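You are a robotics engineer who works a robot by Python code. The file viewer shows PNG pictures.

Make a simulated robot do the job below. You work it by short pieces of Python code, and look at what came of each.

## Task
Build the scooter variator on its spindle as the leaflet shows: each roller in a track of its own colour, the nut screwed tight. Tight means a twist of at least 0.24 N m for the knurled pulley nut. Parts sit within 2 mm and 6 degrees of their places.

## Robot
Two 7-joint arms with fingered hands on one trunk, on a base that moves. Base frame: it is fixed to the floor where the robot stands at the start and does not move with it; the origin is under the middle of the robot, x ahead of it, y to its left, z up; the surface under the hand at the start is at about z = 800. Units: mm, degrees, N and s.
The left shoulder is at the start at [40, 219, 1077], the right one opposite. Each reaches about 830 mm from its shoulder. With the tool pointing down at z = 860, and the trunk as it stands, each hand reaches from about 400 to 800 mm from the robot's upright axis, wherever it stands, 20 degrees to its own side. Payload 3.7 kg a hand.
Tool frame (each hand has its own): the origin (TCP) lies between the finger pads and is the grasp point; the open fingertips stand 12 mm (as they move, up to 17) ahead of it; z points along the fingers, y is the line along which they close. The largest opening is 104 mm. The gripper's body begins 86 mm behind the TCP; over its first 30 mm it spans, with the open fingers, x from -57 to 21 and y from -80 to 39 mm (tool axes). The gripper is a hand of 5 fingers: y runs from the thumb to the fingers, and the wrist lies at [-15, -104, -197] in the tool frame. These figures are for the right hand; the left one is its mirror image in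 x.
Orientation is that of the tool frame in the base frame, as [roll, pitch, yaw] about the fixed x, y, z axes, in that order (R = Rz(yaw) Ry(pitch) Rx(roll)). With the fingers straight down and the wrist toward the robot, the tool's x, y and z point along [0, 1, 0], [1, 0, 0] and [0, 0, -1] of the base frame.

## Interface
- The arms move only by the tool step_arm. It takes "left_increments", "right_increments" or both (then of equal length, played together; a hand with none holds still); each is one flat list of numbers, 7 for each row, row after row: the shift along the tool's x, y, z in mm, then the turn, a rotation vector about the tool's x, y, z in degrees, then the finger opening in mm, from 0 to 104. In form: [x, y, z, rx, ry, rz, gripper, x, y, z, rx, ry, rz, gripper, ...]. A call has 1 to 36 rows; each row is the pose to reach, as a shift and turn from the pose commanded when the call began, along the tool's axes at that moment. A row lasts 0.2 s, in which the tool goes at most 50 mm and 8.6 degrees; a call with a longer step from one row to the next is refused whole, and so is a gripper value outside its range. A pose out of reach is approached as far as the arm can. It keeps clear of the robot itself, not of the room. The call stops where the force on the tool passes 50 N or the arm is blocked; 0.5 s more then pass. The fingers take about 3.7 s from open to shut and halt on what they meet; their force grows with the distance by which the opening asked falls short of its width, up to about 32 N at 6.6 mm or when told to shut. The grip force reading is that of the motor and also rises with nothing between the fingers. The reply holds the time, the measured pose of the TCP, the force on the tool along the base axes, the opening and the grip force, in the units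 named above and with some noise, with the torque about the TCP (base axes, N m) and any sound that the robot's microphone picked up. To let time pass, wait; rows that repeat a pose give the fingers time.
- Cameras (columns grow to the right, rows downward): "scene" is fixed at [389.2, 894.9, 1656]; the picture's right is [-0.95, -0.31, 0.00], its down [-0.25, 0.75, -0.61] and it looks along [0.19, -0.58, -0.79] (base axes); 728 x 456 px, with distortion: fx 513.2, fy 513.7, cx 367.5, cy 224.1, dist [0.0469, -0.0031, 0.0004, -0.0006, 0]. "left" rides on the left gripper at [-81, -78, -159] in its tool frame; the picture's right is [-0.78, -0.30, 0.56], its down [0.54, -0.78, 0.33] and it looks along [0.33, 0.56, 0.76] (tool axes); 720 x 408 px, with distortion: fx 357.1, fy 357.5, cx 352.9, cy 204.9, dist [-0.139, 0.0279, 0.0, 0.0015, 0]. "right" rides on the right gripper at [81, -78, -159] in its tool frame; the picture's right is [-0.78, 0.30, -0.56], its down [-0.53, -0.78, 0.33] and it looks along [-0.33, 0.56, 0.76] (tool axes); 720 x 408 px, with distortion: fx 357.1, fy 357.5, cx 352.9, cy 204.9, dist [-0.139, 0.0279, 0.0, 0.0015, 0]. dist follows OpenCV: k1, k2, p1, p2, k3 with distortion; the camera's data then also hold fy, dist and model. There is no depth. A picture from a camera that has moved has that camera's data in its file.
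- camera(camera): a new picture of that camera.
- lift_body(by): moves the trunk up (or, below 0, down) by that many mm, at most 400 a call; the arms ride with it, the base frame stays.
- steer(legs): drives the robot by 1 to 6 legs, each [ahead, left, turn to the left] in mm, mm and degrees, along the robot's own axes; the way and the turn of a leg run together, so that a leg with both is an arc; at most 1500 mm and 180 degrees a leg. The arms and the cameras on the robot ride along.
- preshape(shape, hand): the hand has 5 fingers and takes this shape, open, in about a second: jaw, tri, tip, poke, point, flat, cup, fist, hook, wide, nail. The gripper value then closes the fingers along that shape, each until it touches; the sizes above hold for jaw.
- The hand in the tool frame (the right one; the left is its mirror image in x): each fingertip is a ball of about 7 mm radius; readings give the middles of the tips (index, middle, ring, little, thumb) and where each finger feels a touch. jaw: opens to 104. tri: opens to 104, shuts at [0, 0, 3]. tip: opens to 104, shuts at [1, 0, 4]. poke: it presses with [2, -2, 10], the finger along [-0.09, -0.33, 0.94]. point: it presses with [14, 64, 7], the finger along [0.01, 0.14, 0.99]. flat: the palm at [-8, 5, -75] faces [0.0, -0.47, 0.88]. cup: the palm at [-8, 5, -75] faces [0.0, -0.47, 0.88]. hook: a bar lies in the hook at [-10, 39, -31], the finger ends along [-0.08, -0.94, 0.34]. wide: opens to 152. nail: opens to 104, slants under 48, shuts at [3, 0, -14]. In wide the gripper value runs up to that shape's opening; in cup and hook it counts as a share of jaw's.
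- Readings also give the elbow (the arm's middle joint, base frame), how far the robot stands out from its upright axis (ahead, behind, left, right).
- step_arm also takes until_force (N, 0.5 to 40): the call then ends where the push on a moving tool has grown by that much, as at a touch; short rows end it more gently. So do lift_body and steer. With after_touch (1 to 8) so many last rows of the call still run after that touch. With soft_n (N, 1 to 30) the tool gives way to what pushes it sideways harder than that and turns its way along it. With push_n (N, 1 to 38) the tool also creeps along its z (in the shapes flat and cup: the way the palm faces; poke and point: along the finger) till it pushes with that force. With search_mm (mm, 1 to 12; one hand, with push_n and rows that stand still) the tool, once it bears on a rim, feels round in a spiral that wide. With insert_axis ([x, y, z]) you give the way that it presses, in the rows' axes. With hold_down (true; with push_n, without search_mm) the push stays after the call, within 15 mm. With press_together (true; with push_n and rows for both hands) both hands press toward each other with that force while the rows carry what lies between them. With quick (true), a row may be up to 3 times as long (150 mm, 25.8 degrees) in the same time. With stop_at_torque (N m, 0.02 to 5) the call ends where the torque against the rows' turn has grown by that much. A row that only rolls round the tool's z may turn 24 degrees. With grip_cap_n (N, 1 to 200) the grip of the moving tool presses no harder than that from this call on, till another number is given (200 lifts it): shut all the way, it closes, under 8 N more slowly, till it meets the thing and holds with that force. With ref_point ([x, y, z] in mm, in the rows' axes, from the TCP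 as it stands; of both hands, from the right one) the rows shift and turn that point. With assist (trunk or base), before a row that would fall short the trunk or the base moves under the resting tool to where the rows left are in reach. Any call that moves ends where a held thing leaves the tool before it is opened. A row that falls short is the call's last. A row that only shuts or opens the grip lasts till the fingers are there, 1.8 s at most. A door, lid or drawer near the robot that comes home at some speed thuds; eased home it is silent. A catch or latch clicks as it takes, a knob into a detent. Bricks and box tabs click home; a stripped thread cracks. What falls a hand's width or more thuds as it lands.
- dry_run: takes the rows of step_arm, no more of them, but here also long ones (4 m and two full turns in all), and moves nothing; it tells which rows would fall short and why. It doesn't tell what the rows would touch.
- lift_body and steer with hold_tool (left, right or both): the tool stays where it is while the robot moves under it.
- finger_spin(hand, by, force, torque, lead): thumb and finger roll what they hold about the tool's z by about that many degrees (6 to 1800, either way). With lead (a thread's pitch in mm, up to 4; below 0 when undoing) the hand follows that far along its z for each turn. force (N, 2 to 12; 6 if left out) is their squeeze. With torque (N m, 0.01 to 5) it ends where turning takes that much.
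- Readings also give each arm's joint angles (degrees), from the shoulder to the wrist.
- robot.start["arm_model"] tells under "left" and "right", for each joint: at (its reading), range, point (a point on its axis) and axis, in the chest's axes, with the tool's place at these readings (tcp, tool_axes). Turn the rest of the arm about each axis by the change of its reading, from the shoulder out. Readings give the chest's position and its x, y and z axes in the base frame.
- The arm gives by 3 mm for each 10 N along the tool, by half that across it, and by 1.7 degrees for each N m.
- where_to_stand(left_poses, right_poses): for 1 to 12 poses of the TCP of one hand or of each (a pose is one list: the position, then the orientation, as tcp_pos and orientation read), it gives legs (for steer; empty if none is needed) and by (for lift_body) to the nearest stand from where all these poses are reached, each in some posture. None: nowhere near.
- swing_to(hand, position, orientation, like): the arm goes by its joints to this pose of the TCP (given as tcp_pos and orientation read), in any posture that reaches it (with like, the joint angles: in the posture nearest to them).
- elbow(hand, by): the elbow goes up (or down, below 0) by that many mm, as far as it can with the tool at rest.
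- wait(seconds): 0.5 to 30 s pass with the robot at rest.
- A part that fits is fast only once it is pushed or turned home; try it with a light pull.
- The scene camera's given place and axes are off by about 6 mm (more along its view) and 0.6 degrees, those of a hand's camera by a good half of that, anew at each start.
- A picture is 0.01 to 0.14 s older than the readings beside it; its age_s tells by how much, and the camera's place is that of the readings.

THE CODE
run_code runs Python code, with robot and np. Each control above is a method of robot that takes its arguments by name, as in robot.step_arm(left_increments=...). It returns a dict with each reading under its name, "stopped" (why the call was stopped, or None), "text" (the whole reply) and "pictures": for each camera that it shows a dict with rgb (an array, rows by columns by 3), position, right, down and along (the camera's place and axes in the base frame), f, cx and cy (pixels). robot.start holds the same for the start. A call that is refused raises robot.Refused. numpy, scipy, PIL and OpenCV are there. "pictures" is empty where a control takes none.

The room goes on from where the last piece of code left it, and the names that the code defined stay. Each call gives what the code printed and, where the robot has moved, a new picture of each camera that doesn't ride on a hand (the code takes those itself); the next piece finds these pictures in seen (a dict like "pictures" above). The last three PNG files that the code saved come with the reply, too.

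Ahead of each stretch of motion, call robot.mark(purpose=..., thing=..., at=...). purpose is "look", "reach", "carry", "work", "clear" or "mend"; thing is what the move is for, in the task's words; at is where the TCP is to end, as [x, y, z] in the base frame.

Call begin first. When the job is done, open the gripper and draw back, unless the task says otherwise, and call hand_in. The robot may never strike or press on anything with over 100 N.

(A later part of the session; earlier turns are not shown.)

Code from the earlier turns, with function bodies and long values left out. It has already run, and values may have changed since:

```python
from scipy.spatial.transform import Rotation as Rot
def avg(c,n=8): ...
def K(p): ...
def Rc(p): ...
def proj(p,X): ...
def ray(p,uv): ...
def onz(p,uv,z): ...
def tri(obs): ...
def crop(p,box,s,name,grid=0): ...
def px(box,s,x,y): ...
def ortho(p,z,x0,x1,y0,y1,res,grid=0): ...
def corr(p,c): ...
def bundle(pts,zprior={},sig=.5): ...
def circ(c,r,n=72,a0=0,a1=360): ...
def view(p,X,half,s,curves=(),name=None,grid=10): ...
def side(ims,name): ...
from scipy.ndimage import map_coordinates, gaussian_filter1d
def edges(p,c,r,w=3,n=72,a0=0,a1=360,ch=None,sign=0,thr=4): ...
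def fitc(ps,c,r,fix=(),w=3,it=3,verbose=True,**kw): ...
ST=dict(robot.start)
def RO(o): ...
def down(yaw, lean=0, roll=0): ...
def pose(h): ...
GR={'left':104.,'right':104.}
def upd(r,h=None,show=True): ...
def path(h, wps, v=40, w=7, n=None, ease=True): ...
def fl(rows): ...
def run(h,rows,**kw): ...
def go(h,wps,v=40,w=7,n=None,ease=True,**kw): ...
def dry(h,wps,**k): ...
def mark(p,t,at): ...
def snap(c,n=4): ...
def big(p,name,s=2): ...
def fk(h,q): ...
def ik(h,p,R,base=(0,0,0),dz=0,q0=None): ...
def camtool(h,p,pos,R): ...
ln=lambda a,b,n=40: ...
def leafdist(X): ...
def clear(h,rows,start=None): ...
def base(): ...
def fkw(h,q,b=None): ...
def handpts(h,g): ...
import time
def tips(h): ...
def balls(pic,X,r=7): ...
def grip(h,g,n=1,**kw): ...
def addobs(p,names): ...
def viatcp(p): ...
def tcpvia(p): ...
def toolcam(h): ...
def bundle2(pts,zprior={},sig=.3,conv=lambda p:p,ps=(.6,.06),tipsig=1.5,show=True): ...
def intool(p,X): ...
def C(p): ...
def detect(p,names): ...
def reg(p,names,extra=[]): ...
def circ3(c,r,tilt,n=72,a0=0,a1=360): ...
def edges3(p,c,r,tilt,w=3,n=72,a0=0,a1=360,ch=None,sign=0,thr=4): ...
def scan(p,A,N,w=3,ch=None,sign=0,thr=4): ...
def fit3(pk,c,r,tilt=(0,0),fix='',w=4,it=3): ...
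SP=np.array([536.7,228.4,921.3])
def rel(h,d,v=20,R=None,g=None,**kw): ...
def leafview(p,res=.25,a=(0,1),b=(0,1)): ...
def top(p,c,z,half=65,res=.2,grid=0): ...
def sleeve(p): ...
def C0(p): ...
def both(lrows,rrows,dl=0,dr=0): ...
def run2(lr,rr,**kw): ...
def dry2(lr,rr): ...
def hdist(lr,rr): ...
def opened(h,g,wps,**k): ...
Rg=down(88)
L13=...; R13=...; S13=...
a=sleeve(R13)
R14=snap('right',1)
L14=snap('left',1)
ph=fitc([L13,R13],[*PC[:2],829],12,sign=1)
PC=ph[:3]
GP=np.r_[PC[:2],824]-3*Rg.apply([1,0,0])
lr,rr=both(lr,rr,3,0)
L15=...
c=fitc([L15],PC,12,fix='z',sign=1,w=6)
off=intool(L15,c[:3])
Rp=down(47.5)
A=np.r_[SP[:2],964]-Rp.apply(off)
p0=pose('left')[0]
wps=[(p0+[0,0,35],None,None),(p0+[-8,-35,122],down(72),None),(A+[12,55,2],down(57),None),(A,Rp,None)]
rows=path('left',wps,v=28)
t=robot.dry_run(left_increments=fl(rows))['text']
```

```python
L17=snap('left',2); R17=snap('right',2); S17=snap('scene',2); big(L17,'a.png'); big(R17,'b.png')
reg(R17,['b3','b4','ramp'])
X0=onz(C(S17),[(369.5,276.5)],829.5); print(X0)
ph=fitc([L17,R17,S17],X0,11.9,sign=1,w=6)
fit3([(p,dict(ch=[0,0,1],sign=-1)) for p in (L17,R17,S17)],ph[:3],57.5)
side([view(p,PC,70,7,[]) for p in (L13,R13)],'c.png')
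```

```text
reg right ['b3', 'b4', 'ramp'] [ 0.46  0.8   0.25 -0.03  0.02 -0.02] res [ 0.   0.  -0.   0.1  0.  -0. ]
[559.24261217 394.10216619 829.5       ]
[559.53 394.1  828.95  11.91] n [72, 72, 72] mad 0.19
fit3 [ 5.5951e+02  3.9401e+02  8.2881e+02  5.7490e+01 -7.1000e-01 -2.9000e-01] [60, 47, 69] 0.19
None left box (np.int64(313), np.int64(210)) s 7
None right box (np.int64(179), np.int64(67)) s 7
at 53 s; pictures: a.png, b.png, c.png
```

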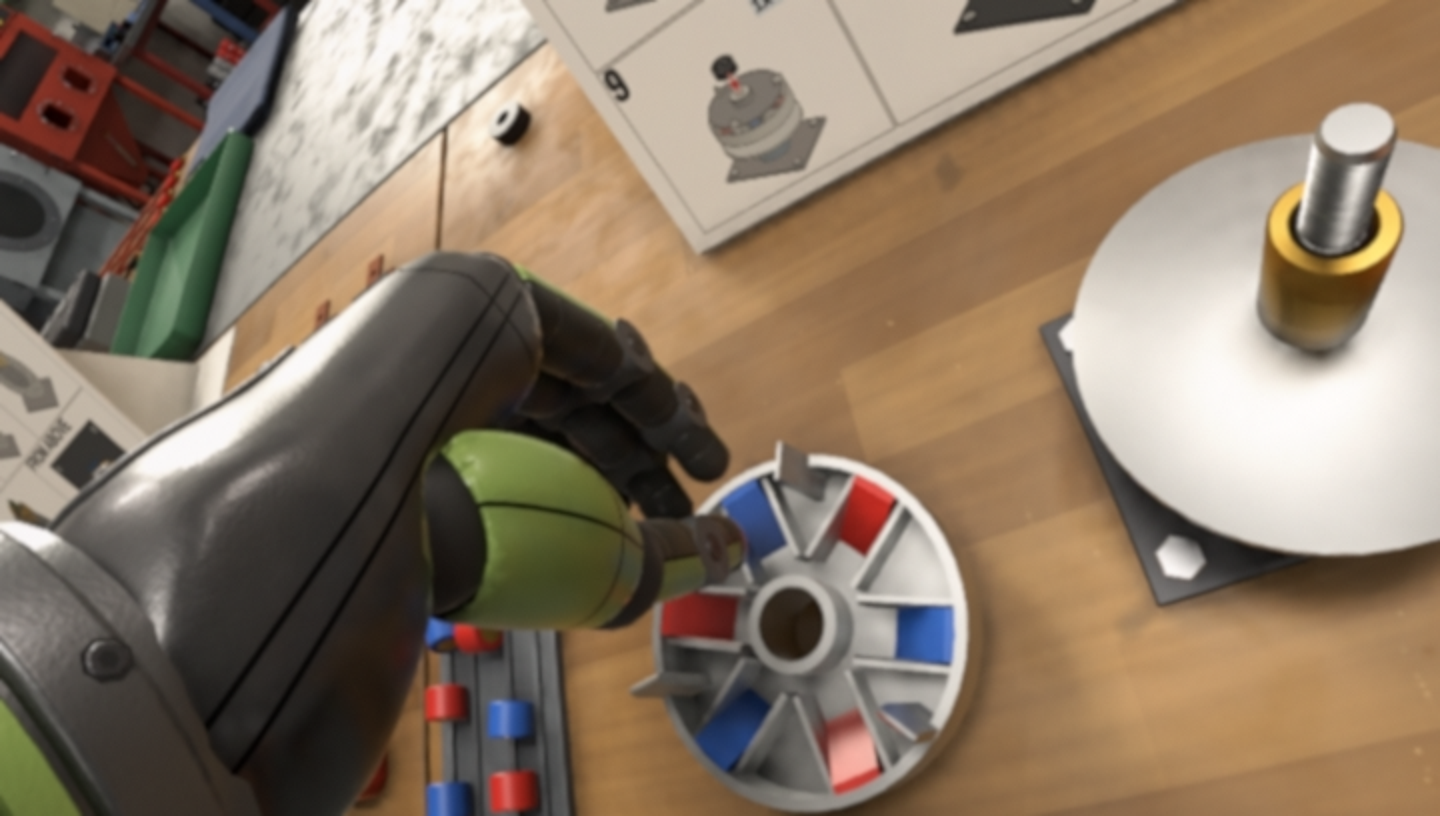

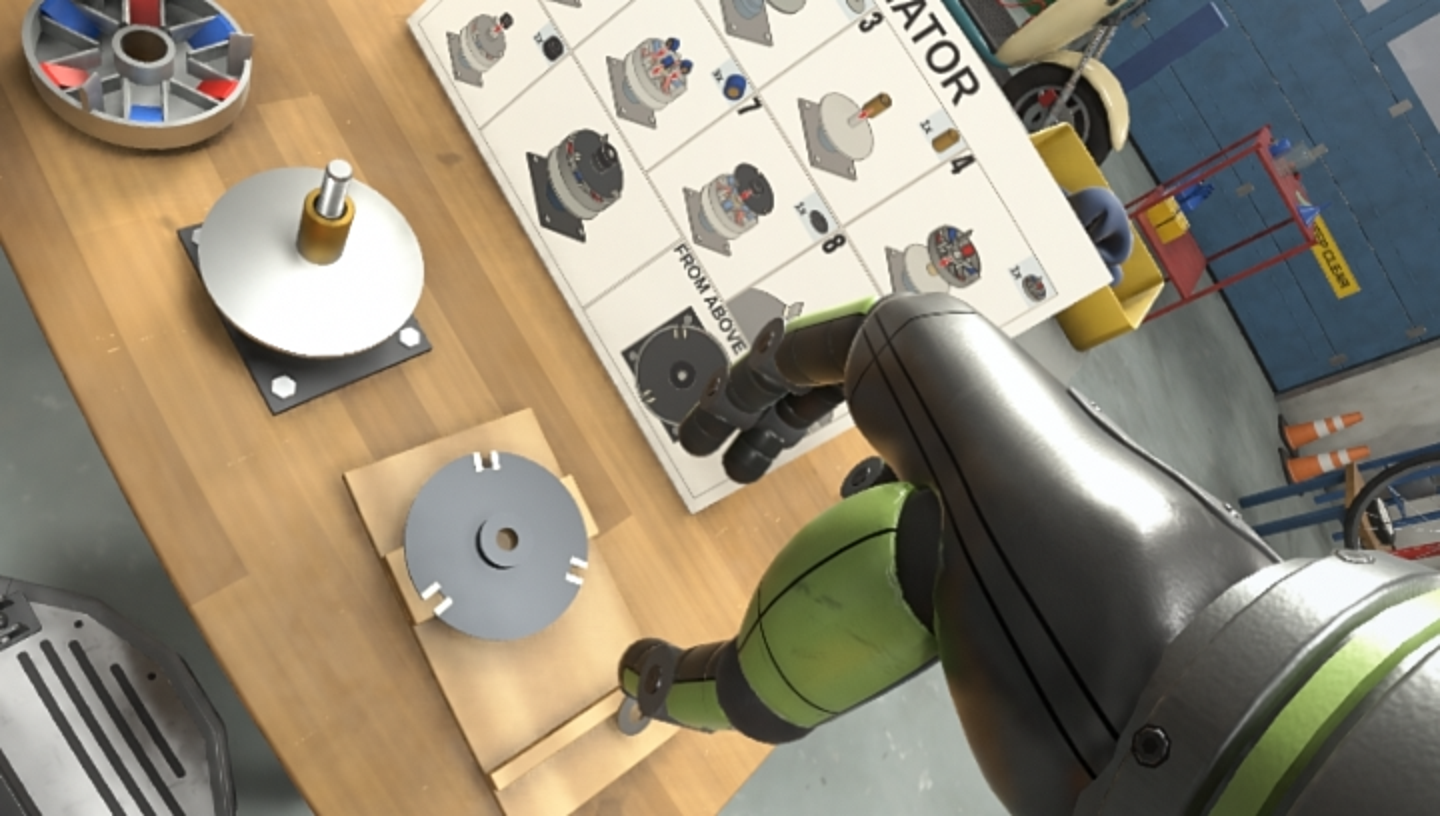

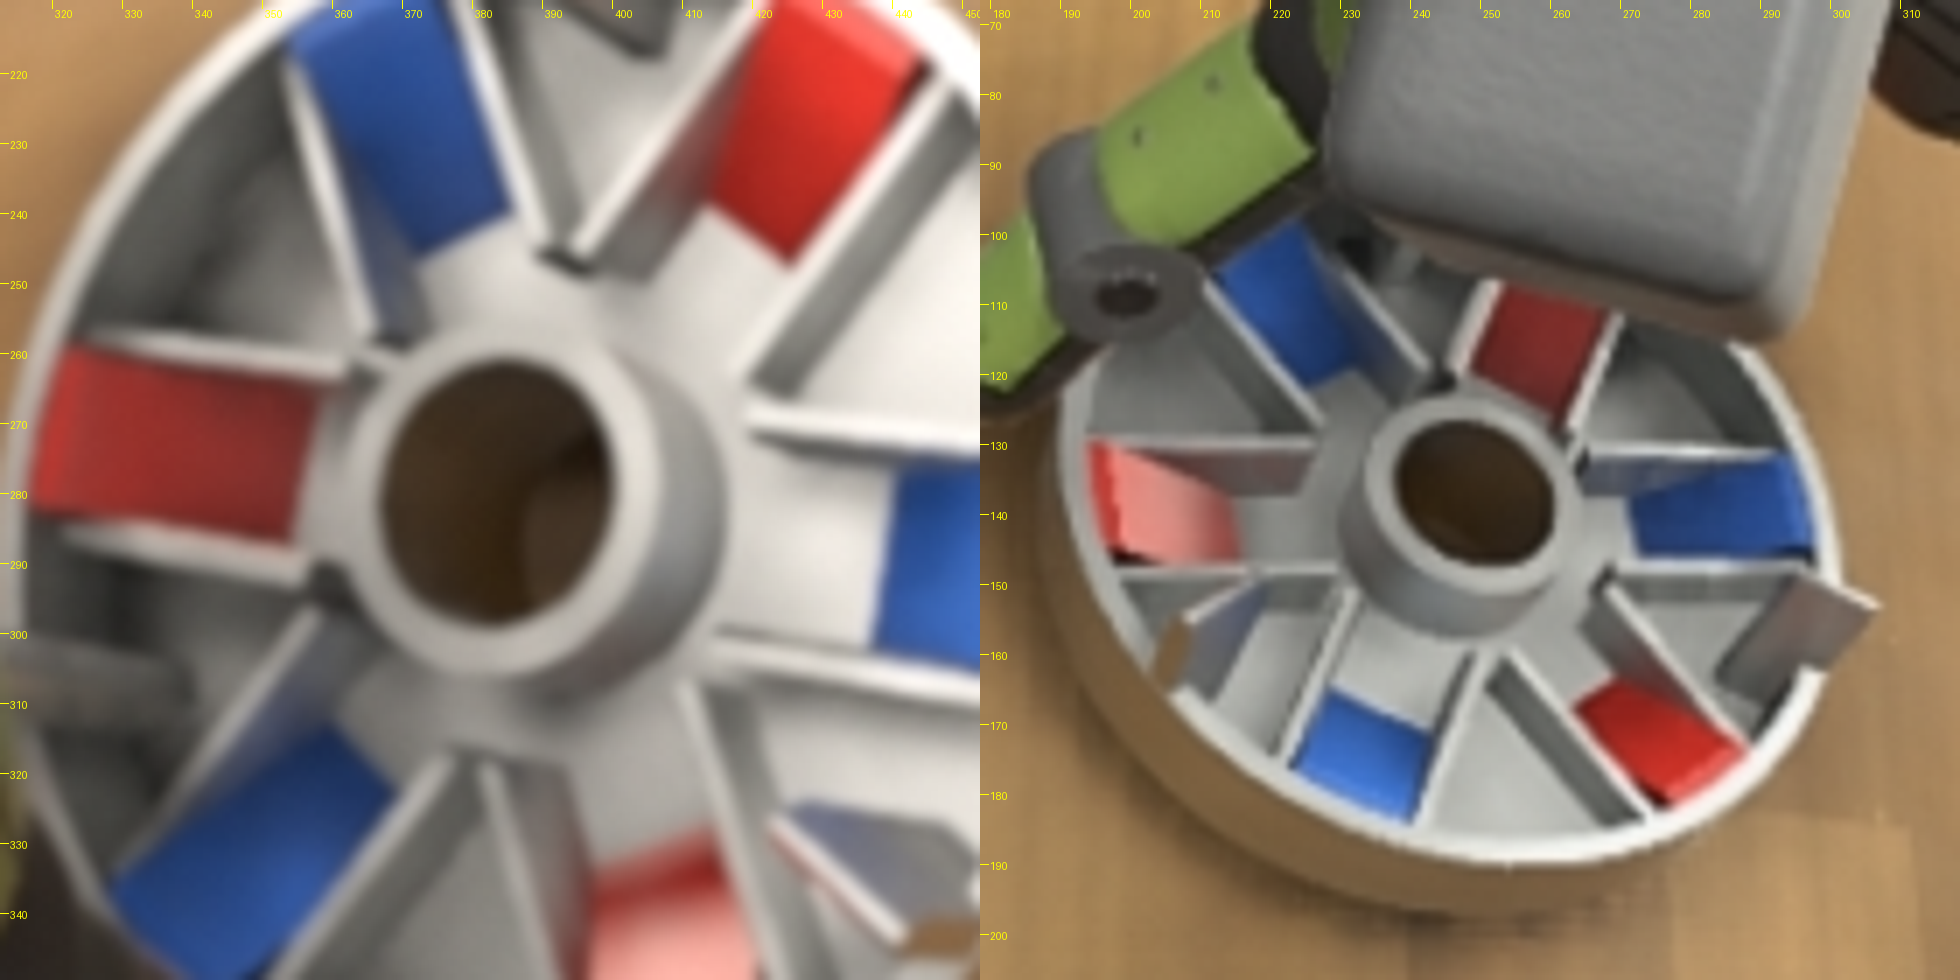

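```python
PC0=np.array([574.64,388.87,829.8])
def T2(a,b): return tri([(C(L13),px((313,210),7,*a)),(C(R13),px((179,67),7,b[0]-980,b[1]))])
for k,(a,b) in {'red in1':((708,203),(1618,678)),'red in2':((790,265),(1573,710)),'wall end r':((752,385),(1508,653)),'wall end b':((748,412),(1473,653)),'wall end b2':((712,648),(1352,592)),'wall end r1':((580,248),(1612,590)),'blue in':((870,650),(1330,688)),'post in':((772,820),(1258,583)),'post out':((905,935),(1187,620)),'wall out':((940,85),(1648,818))}.items():
    X,e=T2(a,b); d=X-PC0; print(k,'r',np.hypot(*d[:2]).round(1),'ang',np.degrees(np.arctan2(d[1],d[0])).round(1),'dz',d[2].round(1),e)
print(fitc([L13,R13],PC0,15.5,fix='xyz',w=2))
def pmodel(c,ang,hw=10.2):  # ang: heading of a post; c: hub top centre
    cs=[circ(c,15.5,30),circ(c,57.5,60)]
    for k in range(6):
        Rz=Rot.from_euler('z',ang+30+60*k,degrees=True)
        for s in (-1,1): cs.append(c+Rz.apply(ln([20,s*hw,-5.5],[50,s*hw,-5.5],10)))
    for k in range(3): cs.append(c+Rot.from_euler('z',ang+120*k,degrees=True).apply(ln([46,0,18],[58,0,18],6)))
    return cs
def pangle(ps,c,a0,hw=10.2,rng=8):
    best=[]
    A=np.arange(a0-rng,a0+rng,.1)
    for p in ps:
        q=C(p); g=p['rgb'].min(2).astype(float); sc=[]
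        for a in A:
            uv=proj(q,np.vstack(pmodel(c,a,hw)[2:14])); sc.append(map_coordinates(g,[uv[:,1],uv[:,0]],order=1).mean())
        best.append(round(float(A[np.argmax(sc)]),1))
    return best
PC=ph[:3].copy(); print(pangle([L13,R13],PC0,-36.5), pangle([L17,R17],PC,-38))
PA=np.mean(pangle([L17,R17],PC,-38))
side([view(L17,PC,100,5,pmodel(PC,PA)),view(R13,PC0,70,7,pmodel(PC0,-36.5))],'a.png')
side([view(R13,pose('left')[0]*0+[505,390,885],60,8),view(R13,[645,385,890],60,8)],'b.png')
```

```text
red in1 r 31.9 ang -51.8 dz -15.1 [array([-0. , -0.1]), array([-0.1,  0. ])]
red in2 r 31.5 ang -73.6 dz -11.9 [array([-0.1, -0.7]), array([-0.4, -0. ])]
wall end r r 26.8 ang -100.8 dz 2.8 [array([-0. , -0.6]), array([-0.3, -0.1])]
wall end b r 21.6 ang -99.9 dz -8.1 [array([0.1, 1.5]), array([0.9, 0.2])]
wall end b2 r 22.8 ang -152.7 dz -5.4 [array([-0. ,  0.1]), array([0., 0.])]
wall end r1 r 23.9 ang -37.8 dz -6.5 [array([-0.1, -0.4]), array([-0.2, -0. ])]
blue in r 32.0 ang -140.1 dz -13.6 [array([ 0.1, -0.3]), array([-0.2, -0.1])]
post in r 41.3 ang -159.5 dz 9.4 [array([ 0.1, -0.2]), array([-0.1, -0.1])]
post out r 57.2 ang -156.2 dz 18.8 [array([-0.2,  0.3]), array([0.2, 0.1])]
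wall out r 52.0 ang -76.1 dz -6.8 [array([0.1, 0.4]), array([ 0.3, -0. ])]
[574.64 388.87 829.8   15.96] n [59, 61] mad 0.12
[574.64       388.87       829.8         15.96415479]
[-36.3, -36.1] [-35.2, -35.0]
None left box (np.int64(295), np.int64(212)) s 5
None right box (np.int64(179), np.int64(67)) s 7
None right box (np.int64(128), np.int64(49)) s 8
None right box (np.int64(276), np.int64(44)) s 8
at 53 s; pictures: a.png, b.png
```

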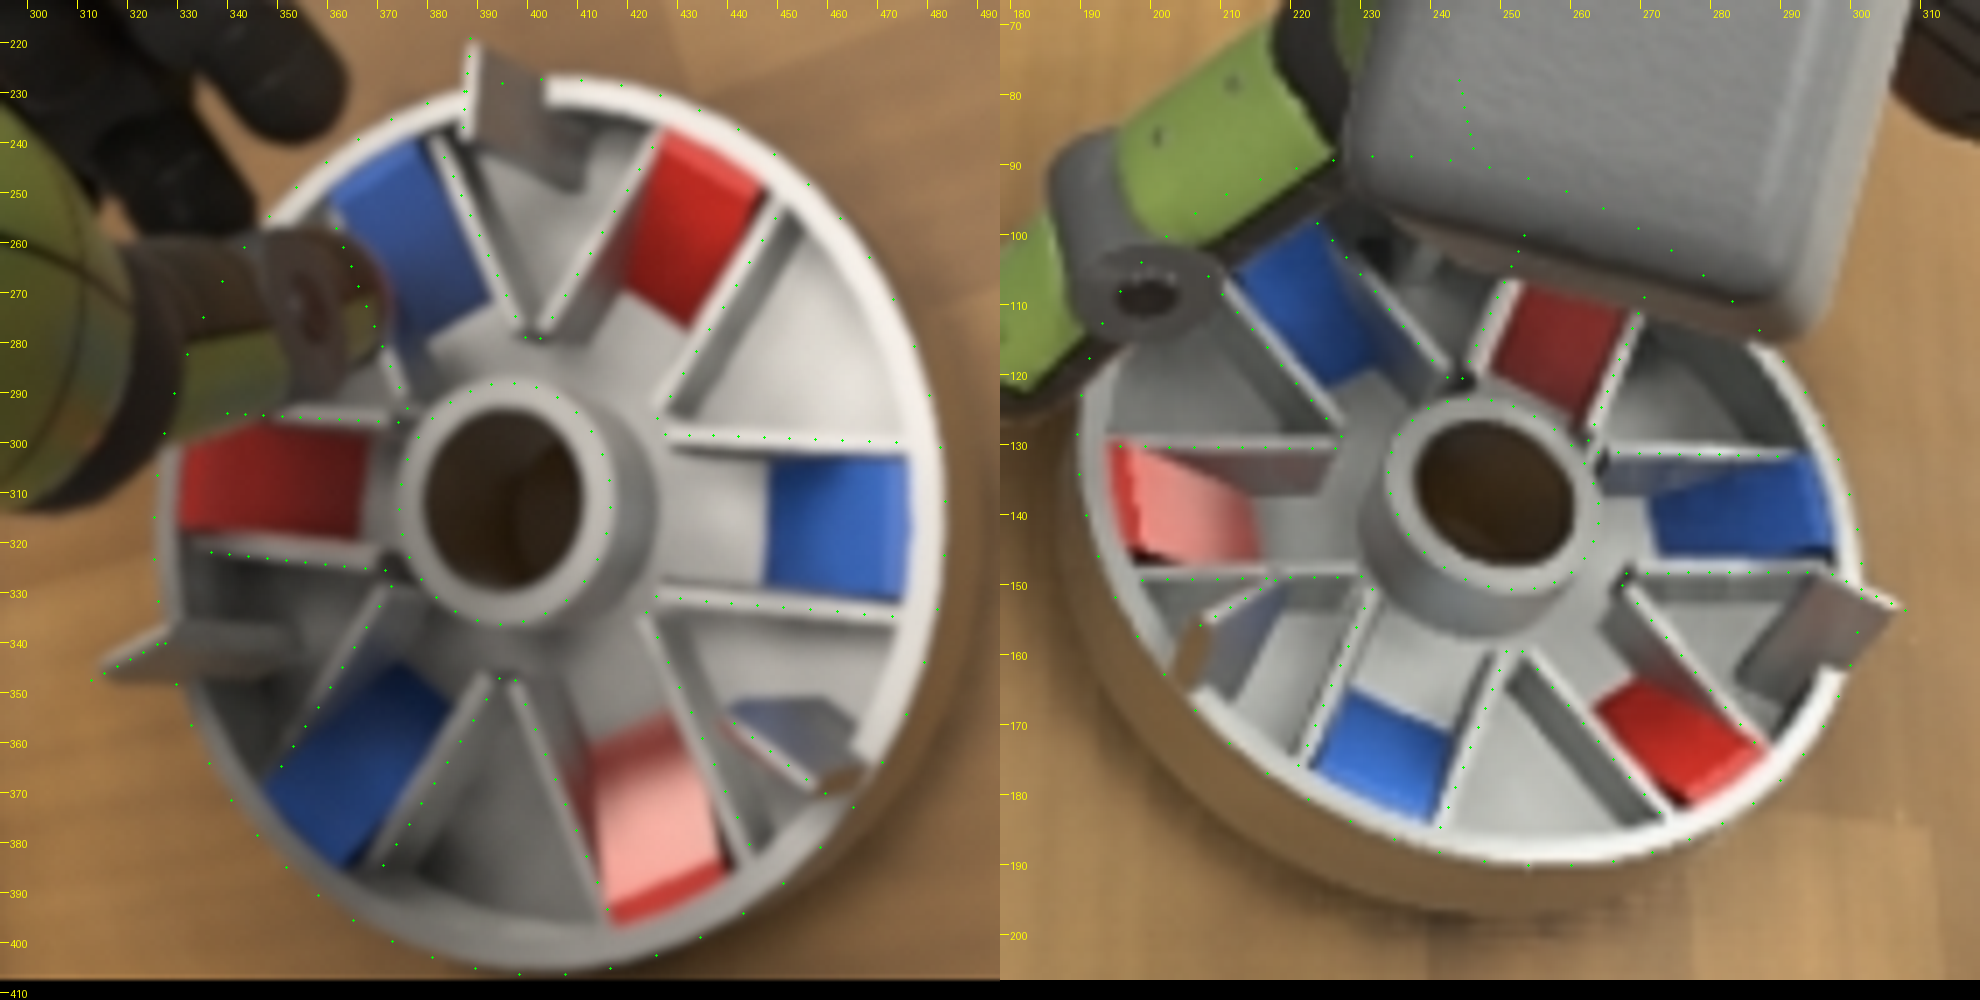

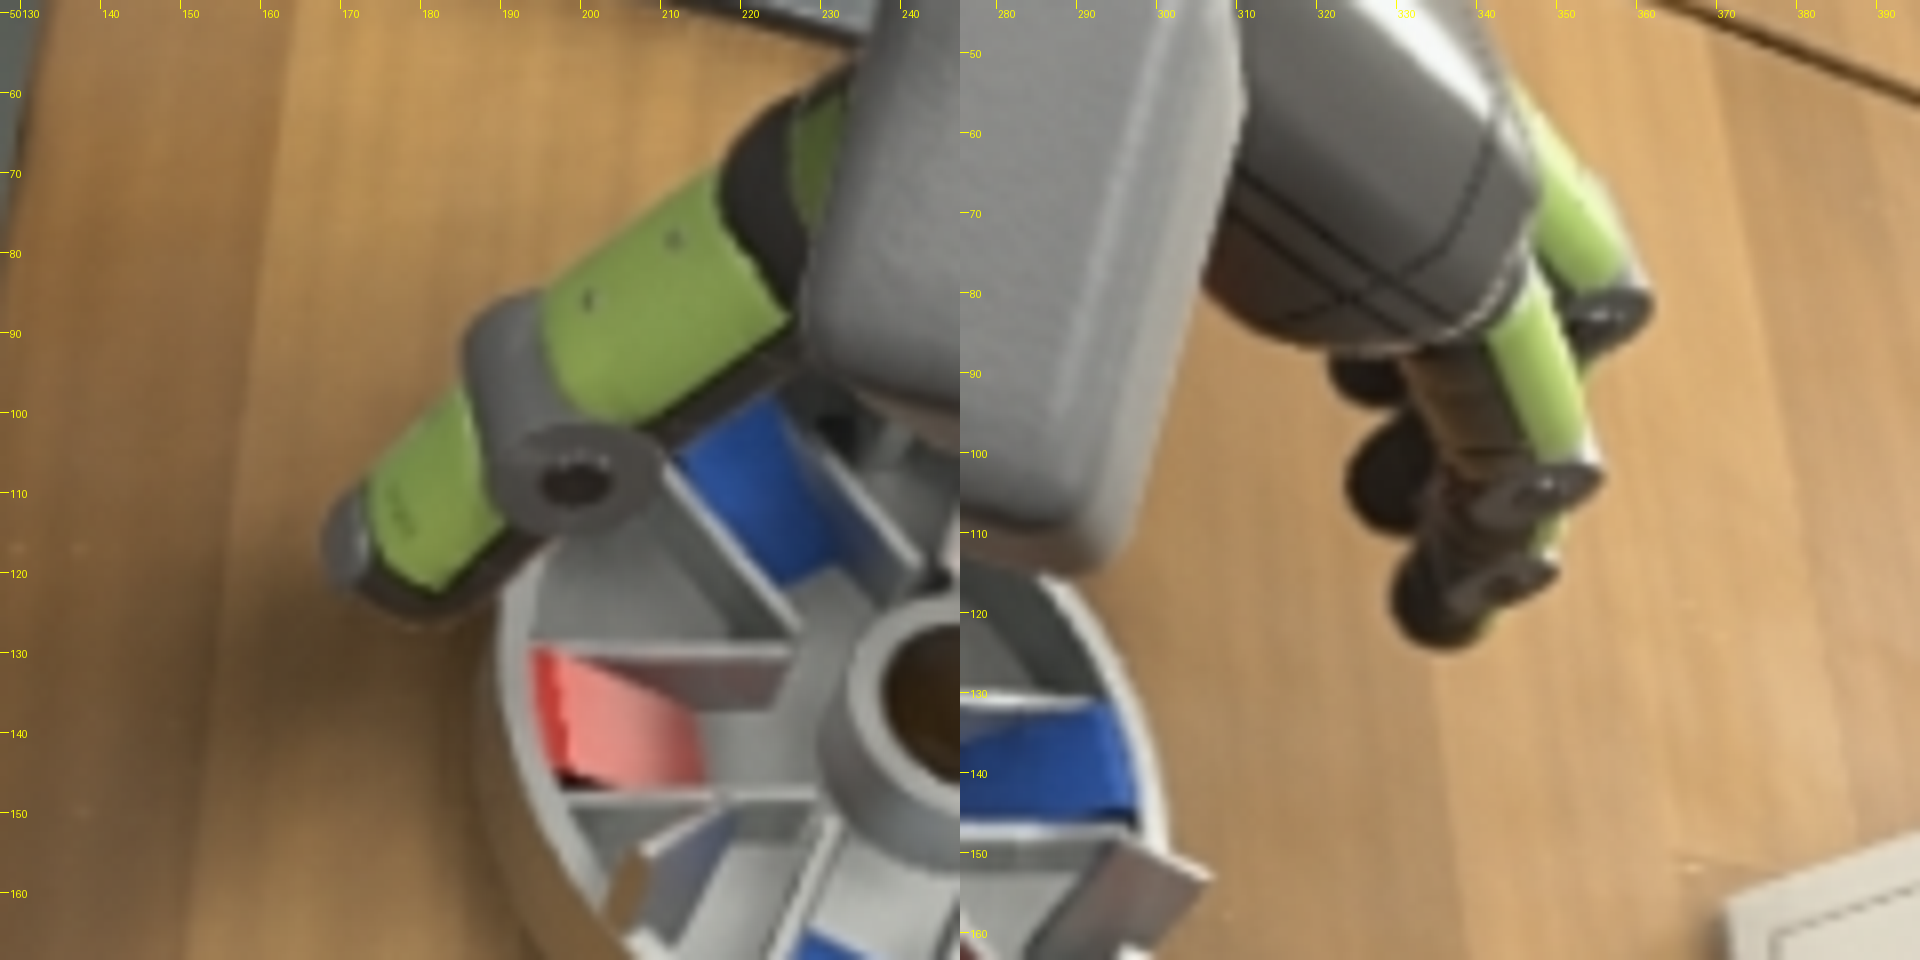

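```python
Rg=down(PA+120); GP=PC+[0,0,-2.2]
mark('mend','pulley half',GP)
upd(robot.preshape(shape='tip',hand='left'),'left'); GR['left']=44.; print(ST['left_fingertips'])
rows=path('left',[(GP+[0,0,34],Rg,44)],v=15); rows=np.vstack([rows]+[rows[-1]]*3)
run('left',rows); print(ST['left_fingertips'])
time.sleep(.5)
L18=snap('left',1); c=fitc([L18],PC,11.9,fix='z',sign=1,w=6); print(intool(L18,c[:3]))
view(L18,PC+[0,0,20],110,4,pmodel(c[:3],PA)+balls(L18,tips('left')[[0,4]]),'a.png')
```

```text
left pos [574.5, 380.5, 892.0] ori [-179.8, -0.2, 83.2] F [0.2, -0.3, 0.5] T [0.0, 0.0, 0.01] w 93.0 g 0.2
  t 53.8 stopped None {}
[[-1.0, 56.4, 2.3], [8.6, -4.7, -44.5], [24.0, -7.1, -50.9], [36.0, -8.2, -58.7], [-0.2, -58.3, 2.0]]
left pos [559.1, 393.9, 857.8] ori [179.9, -0.1, 84.7] F [0.3, 0.2, 0.5] T [-0.02, 0.03, 0.02] w 41.9 g 0.0
  t 55.4 stopped None {'left_mean force': [0.48, -0.23, -0.1], 'right_mean force': [-0.26, -0.03, -0.16], "left joints allow a turn about the tool's z of": [40.0, -100.0]}
[[-0.9, 29.8, 3.9], [9.1, -3.9, -46.9], [25.8, -6.2, -55.0], [35.9, -8.3, -61.7], [-0.2, -28.7, 3.4]]
[559.19 393.93 828.95  11.89] n [72] mad 0.01
[ 1.70824202 -0.21882712 29.83877692]
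a.png left box (np.int64(248), np.int64(158)) s 4
at 55 s; pictures: scene, a.png
```

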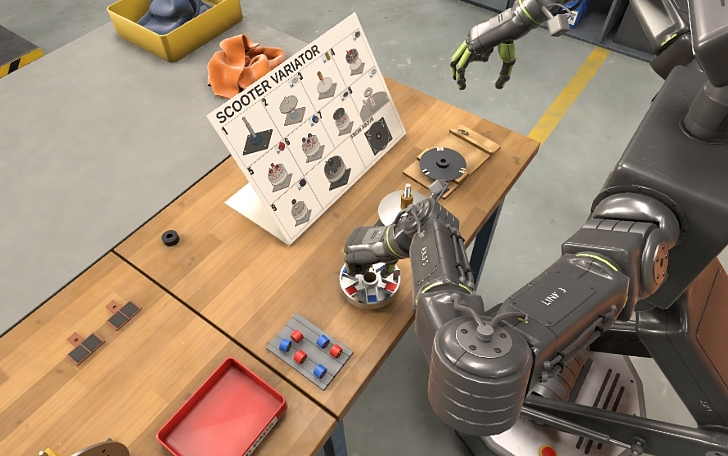

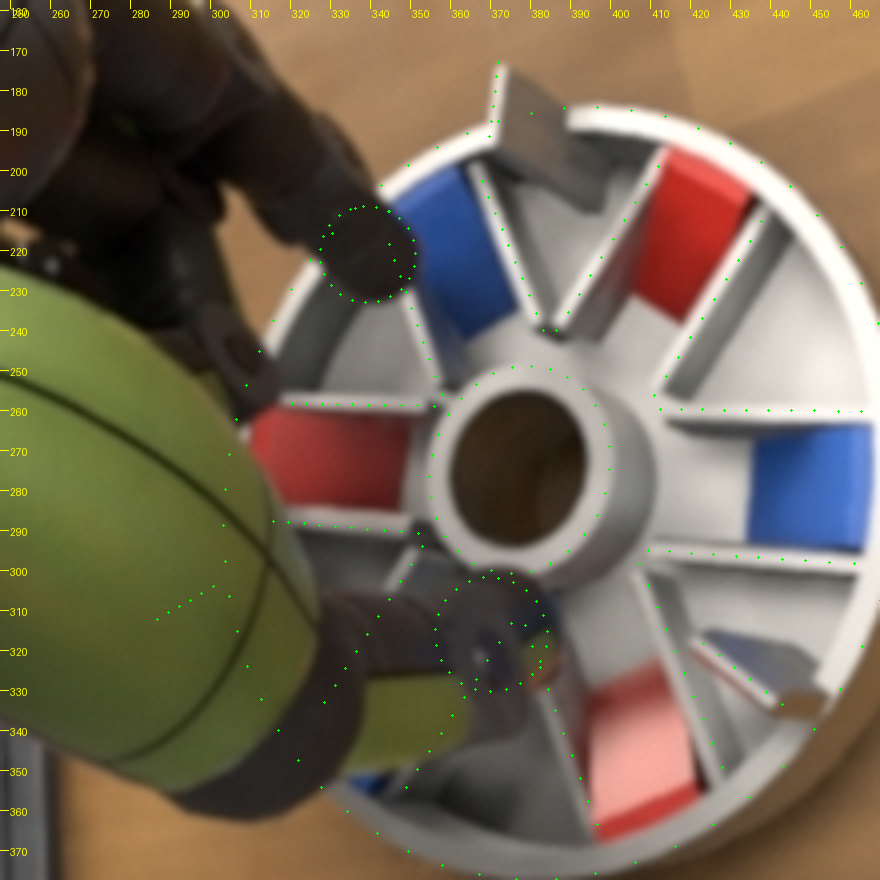

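```python
def relt(h,d,**kw): return rel(h,pose(h)[1].apply(d),**kw)
relt('left',[2.0,-.7,31.6],v=8,g=42)
L19=snap('left',1); c=fitc([L19],PC,11.9,fix='z',sign=1,w=6); o=intool(L19,c[:3]); print(o)
if abs(o[0]+.5)<1.6:
    grip('left',0,1,grip_cap_n=22); print(ST['left_fingertips'])
    L19=snap('left',1); c=fitc([L19],PC,11.9,fix='z',sign=1,w=6); print(intool(L19,c[:3]))
view(L19,PC,110,4,pmodel(c[:3],PA)+balls(L19,tips('left')[[0,4]]),'a.png')
```

```text
left pos [558.2, 395.0, 828.0] ori [179.9, -0.2, 84.7] F [0.0, -0.1, 0.4] T [-0.01, 0.02, 0.0] w 42.6 g 0.0
  t 56.9 stopped None {'left_touch': [None, None, None, None, [-5.2, -32.6, 9.5]], "left joints allow a turn about the tool's z of": [40.0, -100.0]}
[559.55 393.1  828.95  11.96] n [72] mad 0.06
[ 0.08984923  1.27195682 -0.19214125]
left pos [558.2, 394.9, 827.9] ori [179.9, -0.1, 84.7] F [0.0, -0.5, -0.6] T [0.0, -0.02, 0.01] w 25.3 g 9.6
  t 58.4 stopped None {'left_mean force': [0.12, -0.1, 0.19], 'left_touch': [[-2.1, 15.9, 3.5], None, None, None, [3.3, -16.3, 2.9]], 'right_mean force': [0.1, 0.12, -0.36], "left joints allow a turn about the tool's z of": [40.0, -100.0]}
[[-3.7, 19.0, 3.8], [9.6, -3.5, -52.6], [24.8, -7.1, -59.8], [36.3, -7.2, -66.2], [1.8, -19.0, 2.8]]
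[558.11 393.6  828.95  11.95] n [72] mad 0.05
[ 0.54284597 -0.32097525 -0.32699754]
a.png left box (np.int64(238), np.int64(152)) s 4
at 58 s; pictures: scene, a.png
```

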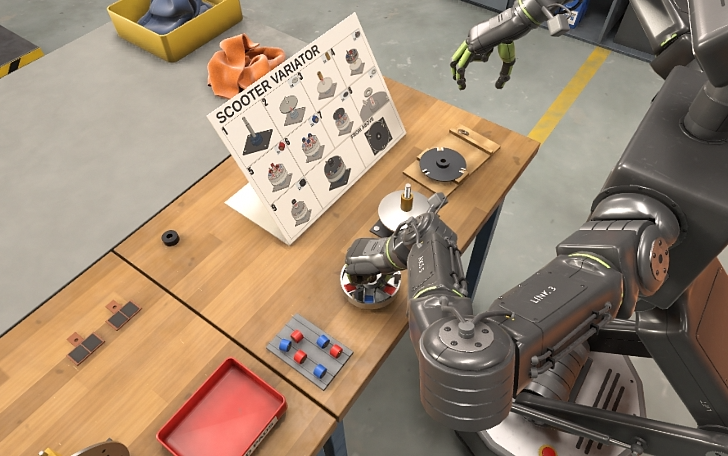

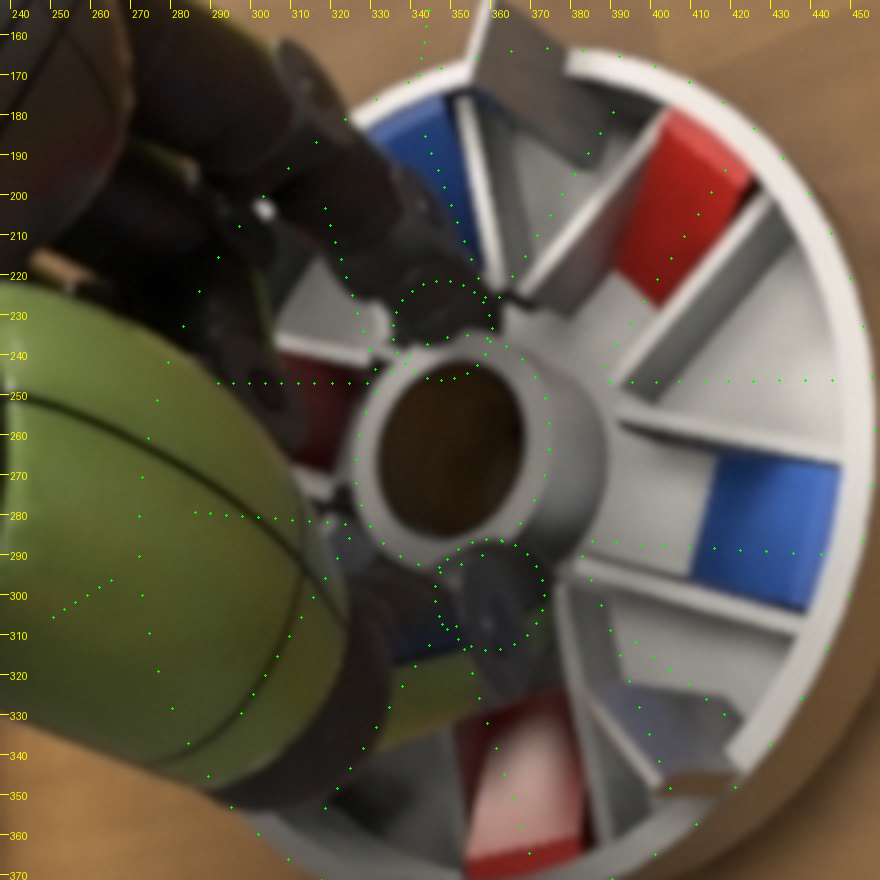

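```python
upd(robot.wait(seconds=.5),'left'); print(ST['left_fingertips'])
L20=snap('left',1); c=fitc([L20],c[:3],11.9,fix='z',sign=1,w=6); print(intool(L20,c[:3]), pangle([L20],c[:3],PA-12,rng=15))
view(L20,PC,110,4,balls(L20,tips('left')[[0,4]]),'a.png')
```

```text
left pos [558.2, 395.3, 827.8] ori [179.9, -0.2, 84.7] F [-0.7, 0.0, 0.3] T [-0.05, 0.01, -0.04] w 25.9 g 9.9
  t 58.9 stopped None {'left_mean force': [-0.31, 0.47, 0.55], 'left_touch': [[0.9, 16.1, 4.6], None, None, None, [0.0, -16.3, 3.6]], 'right_mean force': [0.08, 0.03, -0.1]}
[[-0.2, 20.0, 4.5], [8.8, -4.2, -57.3], [25.7, -6.5, -63.3], [37.2, -7.3, -68.7], [-0.6, -20.9, 2.5]]
[557.74 394.62 828.95  11.95] n [72] mad 0.05
[ 1.25367889 -0.62157096 -0.46092081] [-32.2]
a.png left box (np.int64(238), np.int64(151)) s 4
at 59 s; pictures: scene, a.png
```

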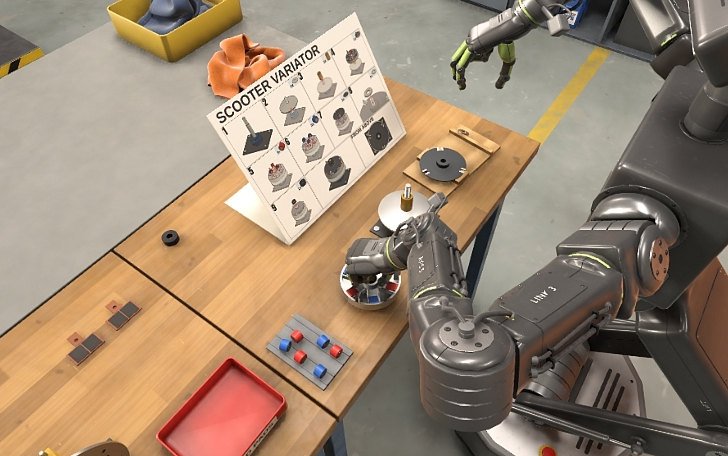

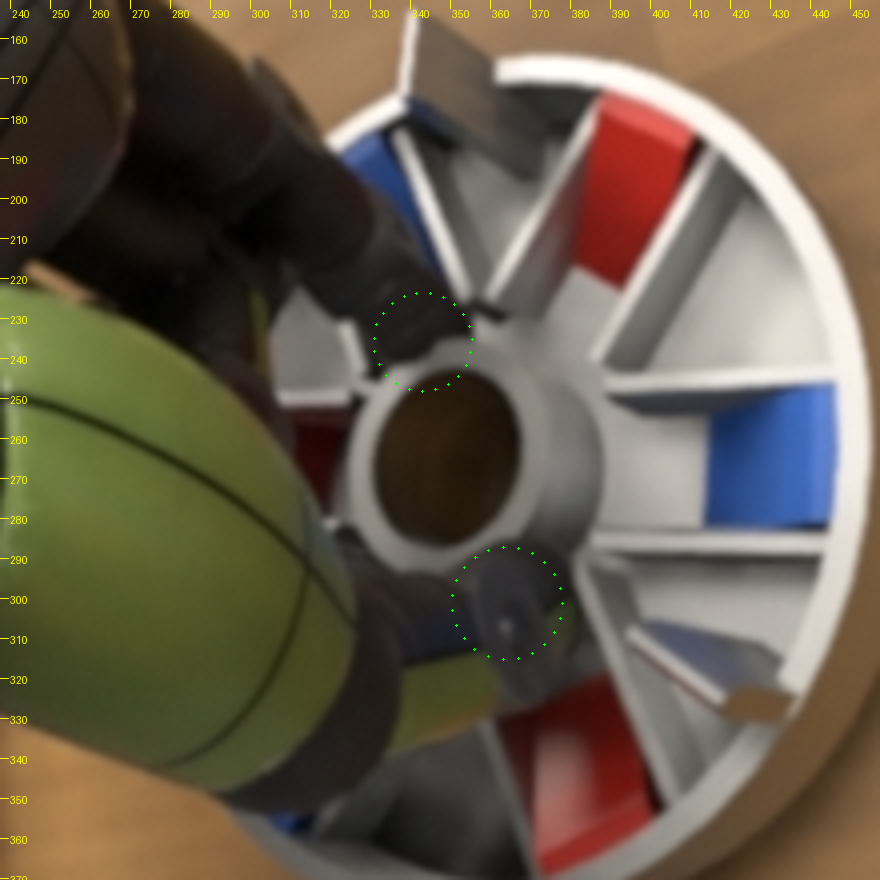

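```python
mark('carry','pulley half',[*SP[:2],882])
rel('left',[0,0,13],v=5); print(ST['left_fingertips'])
def pulleyfit(Lp,Rp_):
    t,R=tcpvia(Lp)
    h=fitc([Lp,Rp_],t+R.apply([1,-.5,0]),11.9,sign=1,w=6)
    f=fit3([(p,dict(ch=[0,0,1],sign=-1)) for p in (Lp,Rp_)],h[:3],57.5,fix='r',w=6,it=4)
    print('in tool',intool(Lp,h[:3]).round(1)); return h,f
L21=snap('left',1); R21=snap('right',1); S21=snap('scene',1); reg(R21,['b3','b4','ramp'])
h,f=pulleyfit(L21,R21)
side([view(L21,h[:3],110,4,[circ3(f[:3],f[3],f[4:])]),view(R21,h[:3],70,6,[circ3(f[:3],f[3],f[4:])])],'a.png')
```

```text
left pos [558.4, 395.4, 842.9] ori [179.9, -0.1, 84.7] F [-0.3, 0.3, -1.9] T [-0.03, 0.01, -0.02] w 23.2 g 22.1
  t 60.8 stopped None {'left_touch': [[1.3, 16.1, 4.1], None, None, None, [0.2, -16.6, 2.6]], "left joints allow a turn about the tool's z of": [40.0, -100.0]}
[[0.0, 18.9, 4.1], [8.9, -2.8, -58.7], [25.2, -4.4, -65.4], [37.1, -4.7, -70.0], [0.1, -19.7, 3.1]]
reg right ['b3', 'b4', 'ramp'] [ 0.46  0.75  0.25 -0.03  0.02 -0.02] res [ 0.  -0.  -0.   0.1  0.  -0. ]
[556.89 393.86 844.86  11.72] n [72, 72] mad 0.12
fit3 [ 5.5830e+02  3.9567e+02  8.4209e+02  5.7500e+01 -1.3800e+00  3.0000e-01] [44, 40] 0.22
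in tool [-0.2 -2.6 -4. ]
None left box (np.int64(238), np.int64(155)) s 4
None right box (np.int64(-1), np.int64(-57)) s 6
at 61 s; pictures: scene, a.png
```

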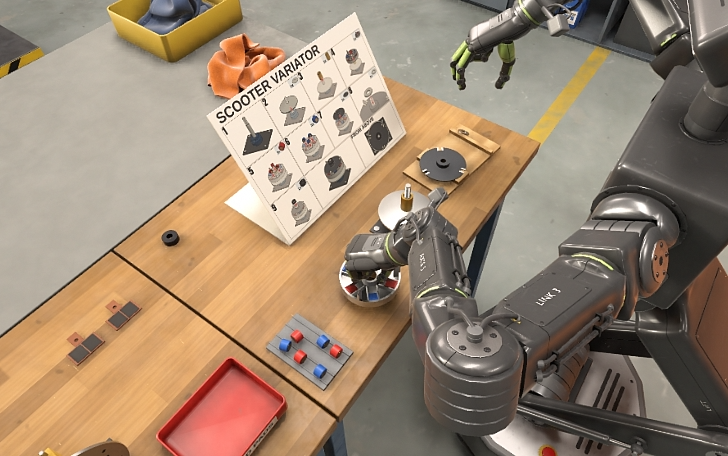

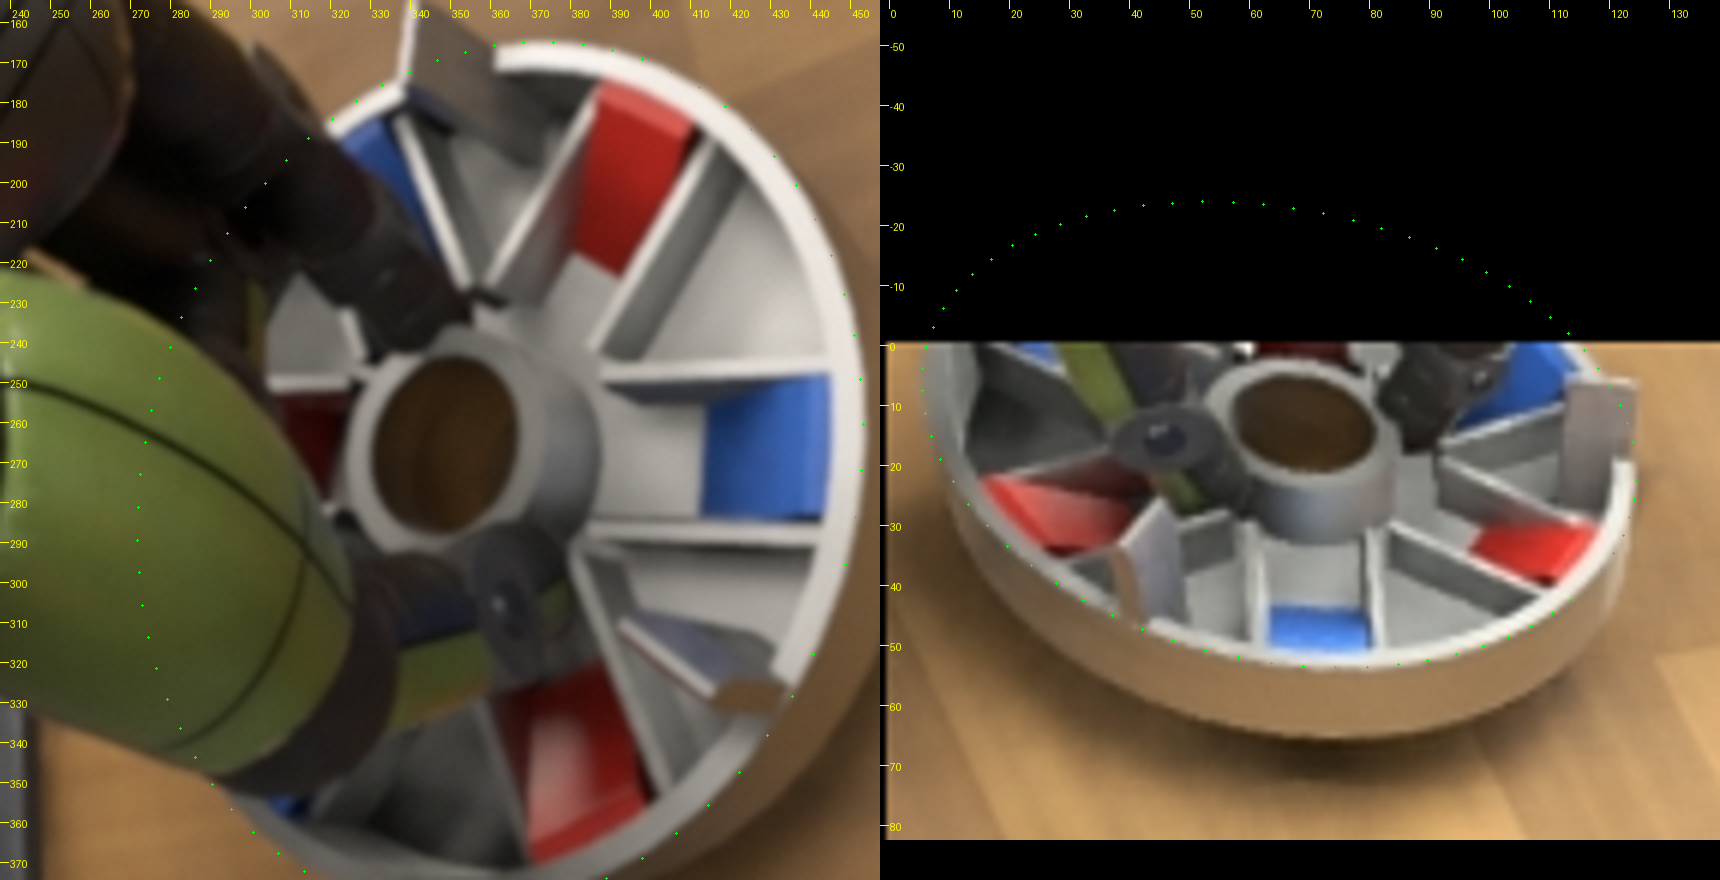

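```python
ang=pangle([L21],fitc([L21],h[:3]-[0,0,2],11.9,fix='z',sign=1,w=6)[:3],-32); print(ang)
Rp=down(84.7+(-77-ang[0])); A=np.r_[SP[:2],960]-Rp.apply([1,-1,0]); p0=pose('left')[0]
wps=[(p0+[0,-4,45],None,None),(p0+[-6,-45,108],down(68),None),(A+[8,55,2],down(52),None),(A,Rp,None)]
rows=path('left',wps,v=22,w=5); t=robot.dry_run(left_increments=fl(rows))['text']; print(len(rows),t)
if t.startswith('every'):
    r=run('left',rows); time.sleep(.3)
    L22=snap('left',2); R22=snap('right',2); big(L22,'a.png'); big(R22,'b.png')
    if not r['stopped']:
        reg(L22,['b3','ramp']); reg(R22,['b3','b4','ramp'])
        h,f=pulleyfit(L22,R22); print('hole - spindle',h[:2]-SP[:2],f[:2]-SP[:2],pangle([L22,R22],h[:3],-77))
        side([view(L22,h[:3],110,4,[circ3(f[:3],f[3],f[4:])]),view(R22,h[:3],75,6,[circ3(f[:3],f[3],f[4:])])],'c.png')
print('sleeve',fitc([L17,R17],[*SP[:2],892],11,w=2))
```

```text
[558.01 394.81 842.86  11.79] n [72] mad 0.06
[-32.3]
13 every row is in reach
left fingertips at the last pose, as now bent (base frame): [[549.0, 212.0, 955.0], [542.0, 235.0, 1018.0], [553.0, 246.0, 1025.0], [562.0, 255.0, 1029.0], [524.0, 242.0, 956.0]]
left pos [537.1, 227.9, 960.4] ori [-179.9, 0.0, 40.4] F [0.2, -0.3, -3.0] T [0.01, 0.0, 0.03] w 22.8 g 21.3
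  t 64.6 stopped None {'left_touch': [[0.9, 16.0, 4.2], None, None, None, [2.1, -16.1, 2.8]], "left joints allow a turn about the tool's z of": [110.0, -70.0]}
reg left ['b3', 'ramp'] [-0.09 -0.68  0.06  0.01 -0.01 -0.03] res [ 0.1 -0.  -0.1 -0. ]
reg right ['b3', 'b4', 'ramp'] [ 0.47  0.82  0.31 -0.03  0.03 -0.02] res [ 0.   0.1  0.   0.   0.  -0. ]
[538.4  228.4  960.7   11.93] n [72, 72] mad 0.09
fit3 [5.3890e+02 2.2854e+02 9.6010e+02 5.7500e+01 5.0000e-02 6.7000e-01] [48, 50] 0.12
in tool [ 1.7 -0.1 -1.2]
hole - spindle [ 1.69772227 -0.0021687 ] [2.20134147 0.1423207 ] [-80.6, -81.1]
None left box (np.int64(237), np.int64(155)) s 4
None right box (np.int64(104), np.int64(-21)) s 6
[537.29 228.52 890.47  11.32] n [62, 63] mad 0.19
sleeve [537.29348333 228.51622264 890.47122842  11.31529376]
at 65 s; pictures: scene, a.png, b.png, c.png
```

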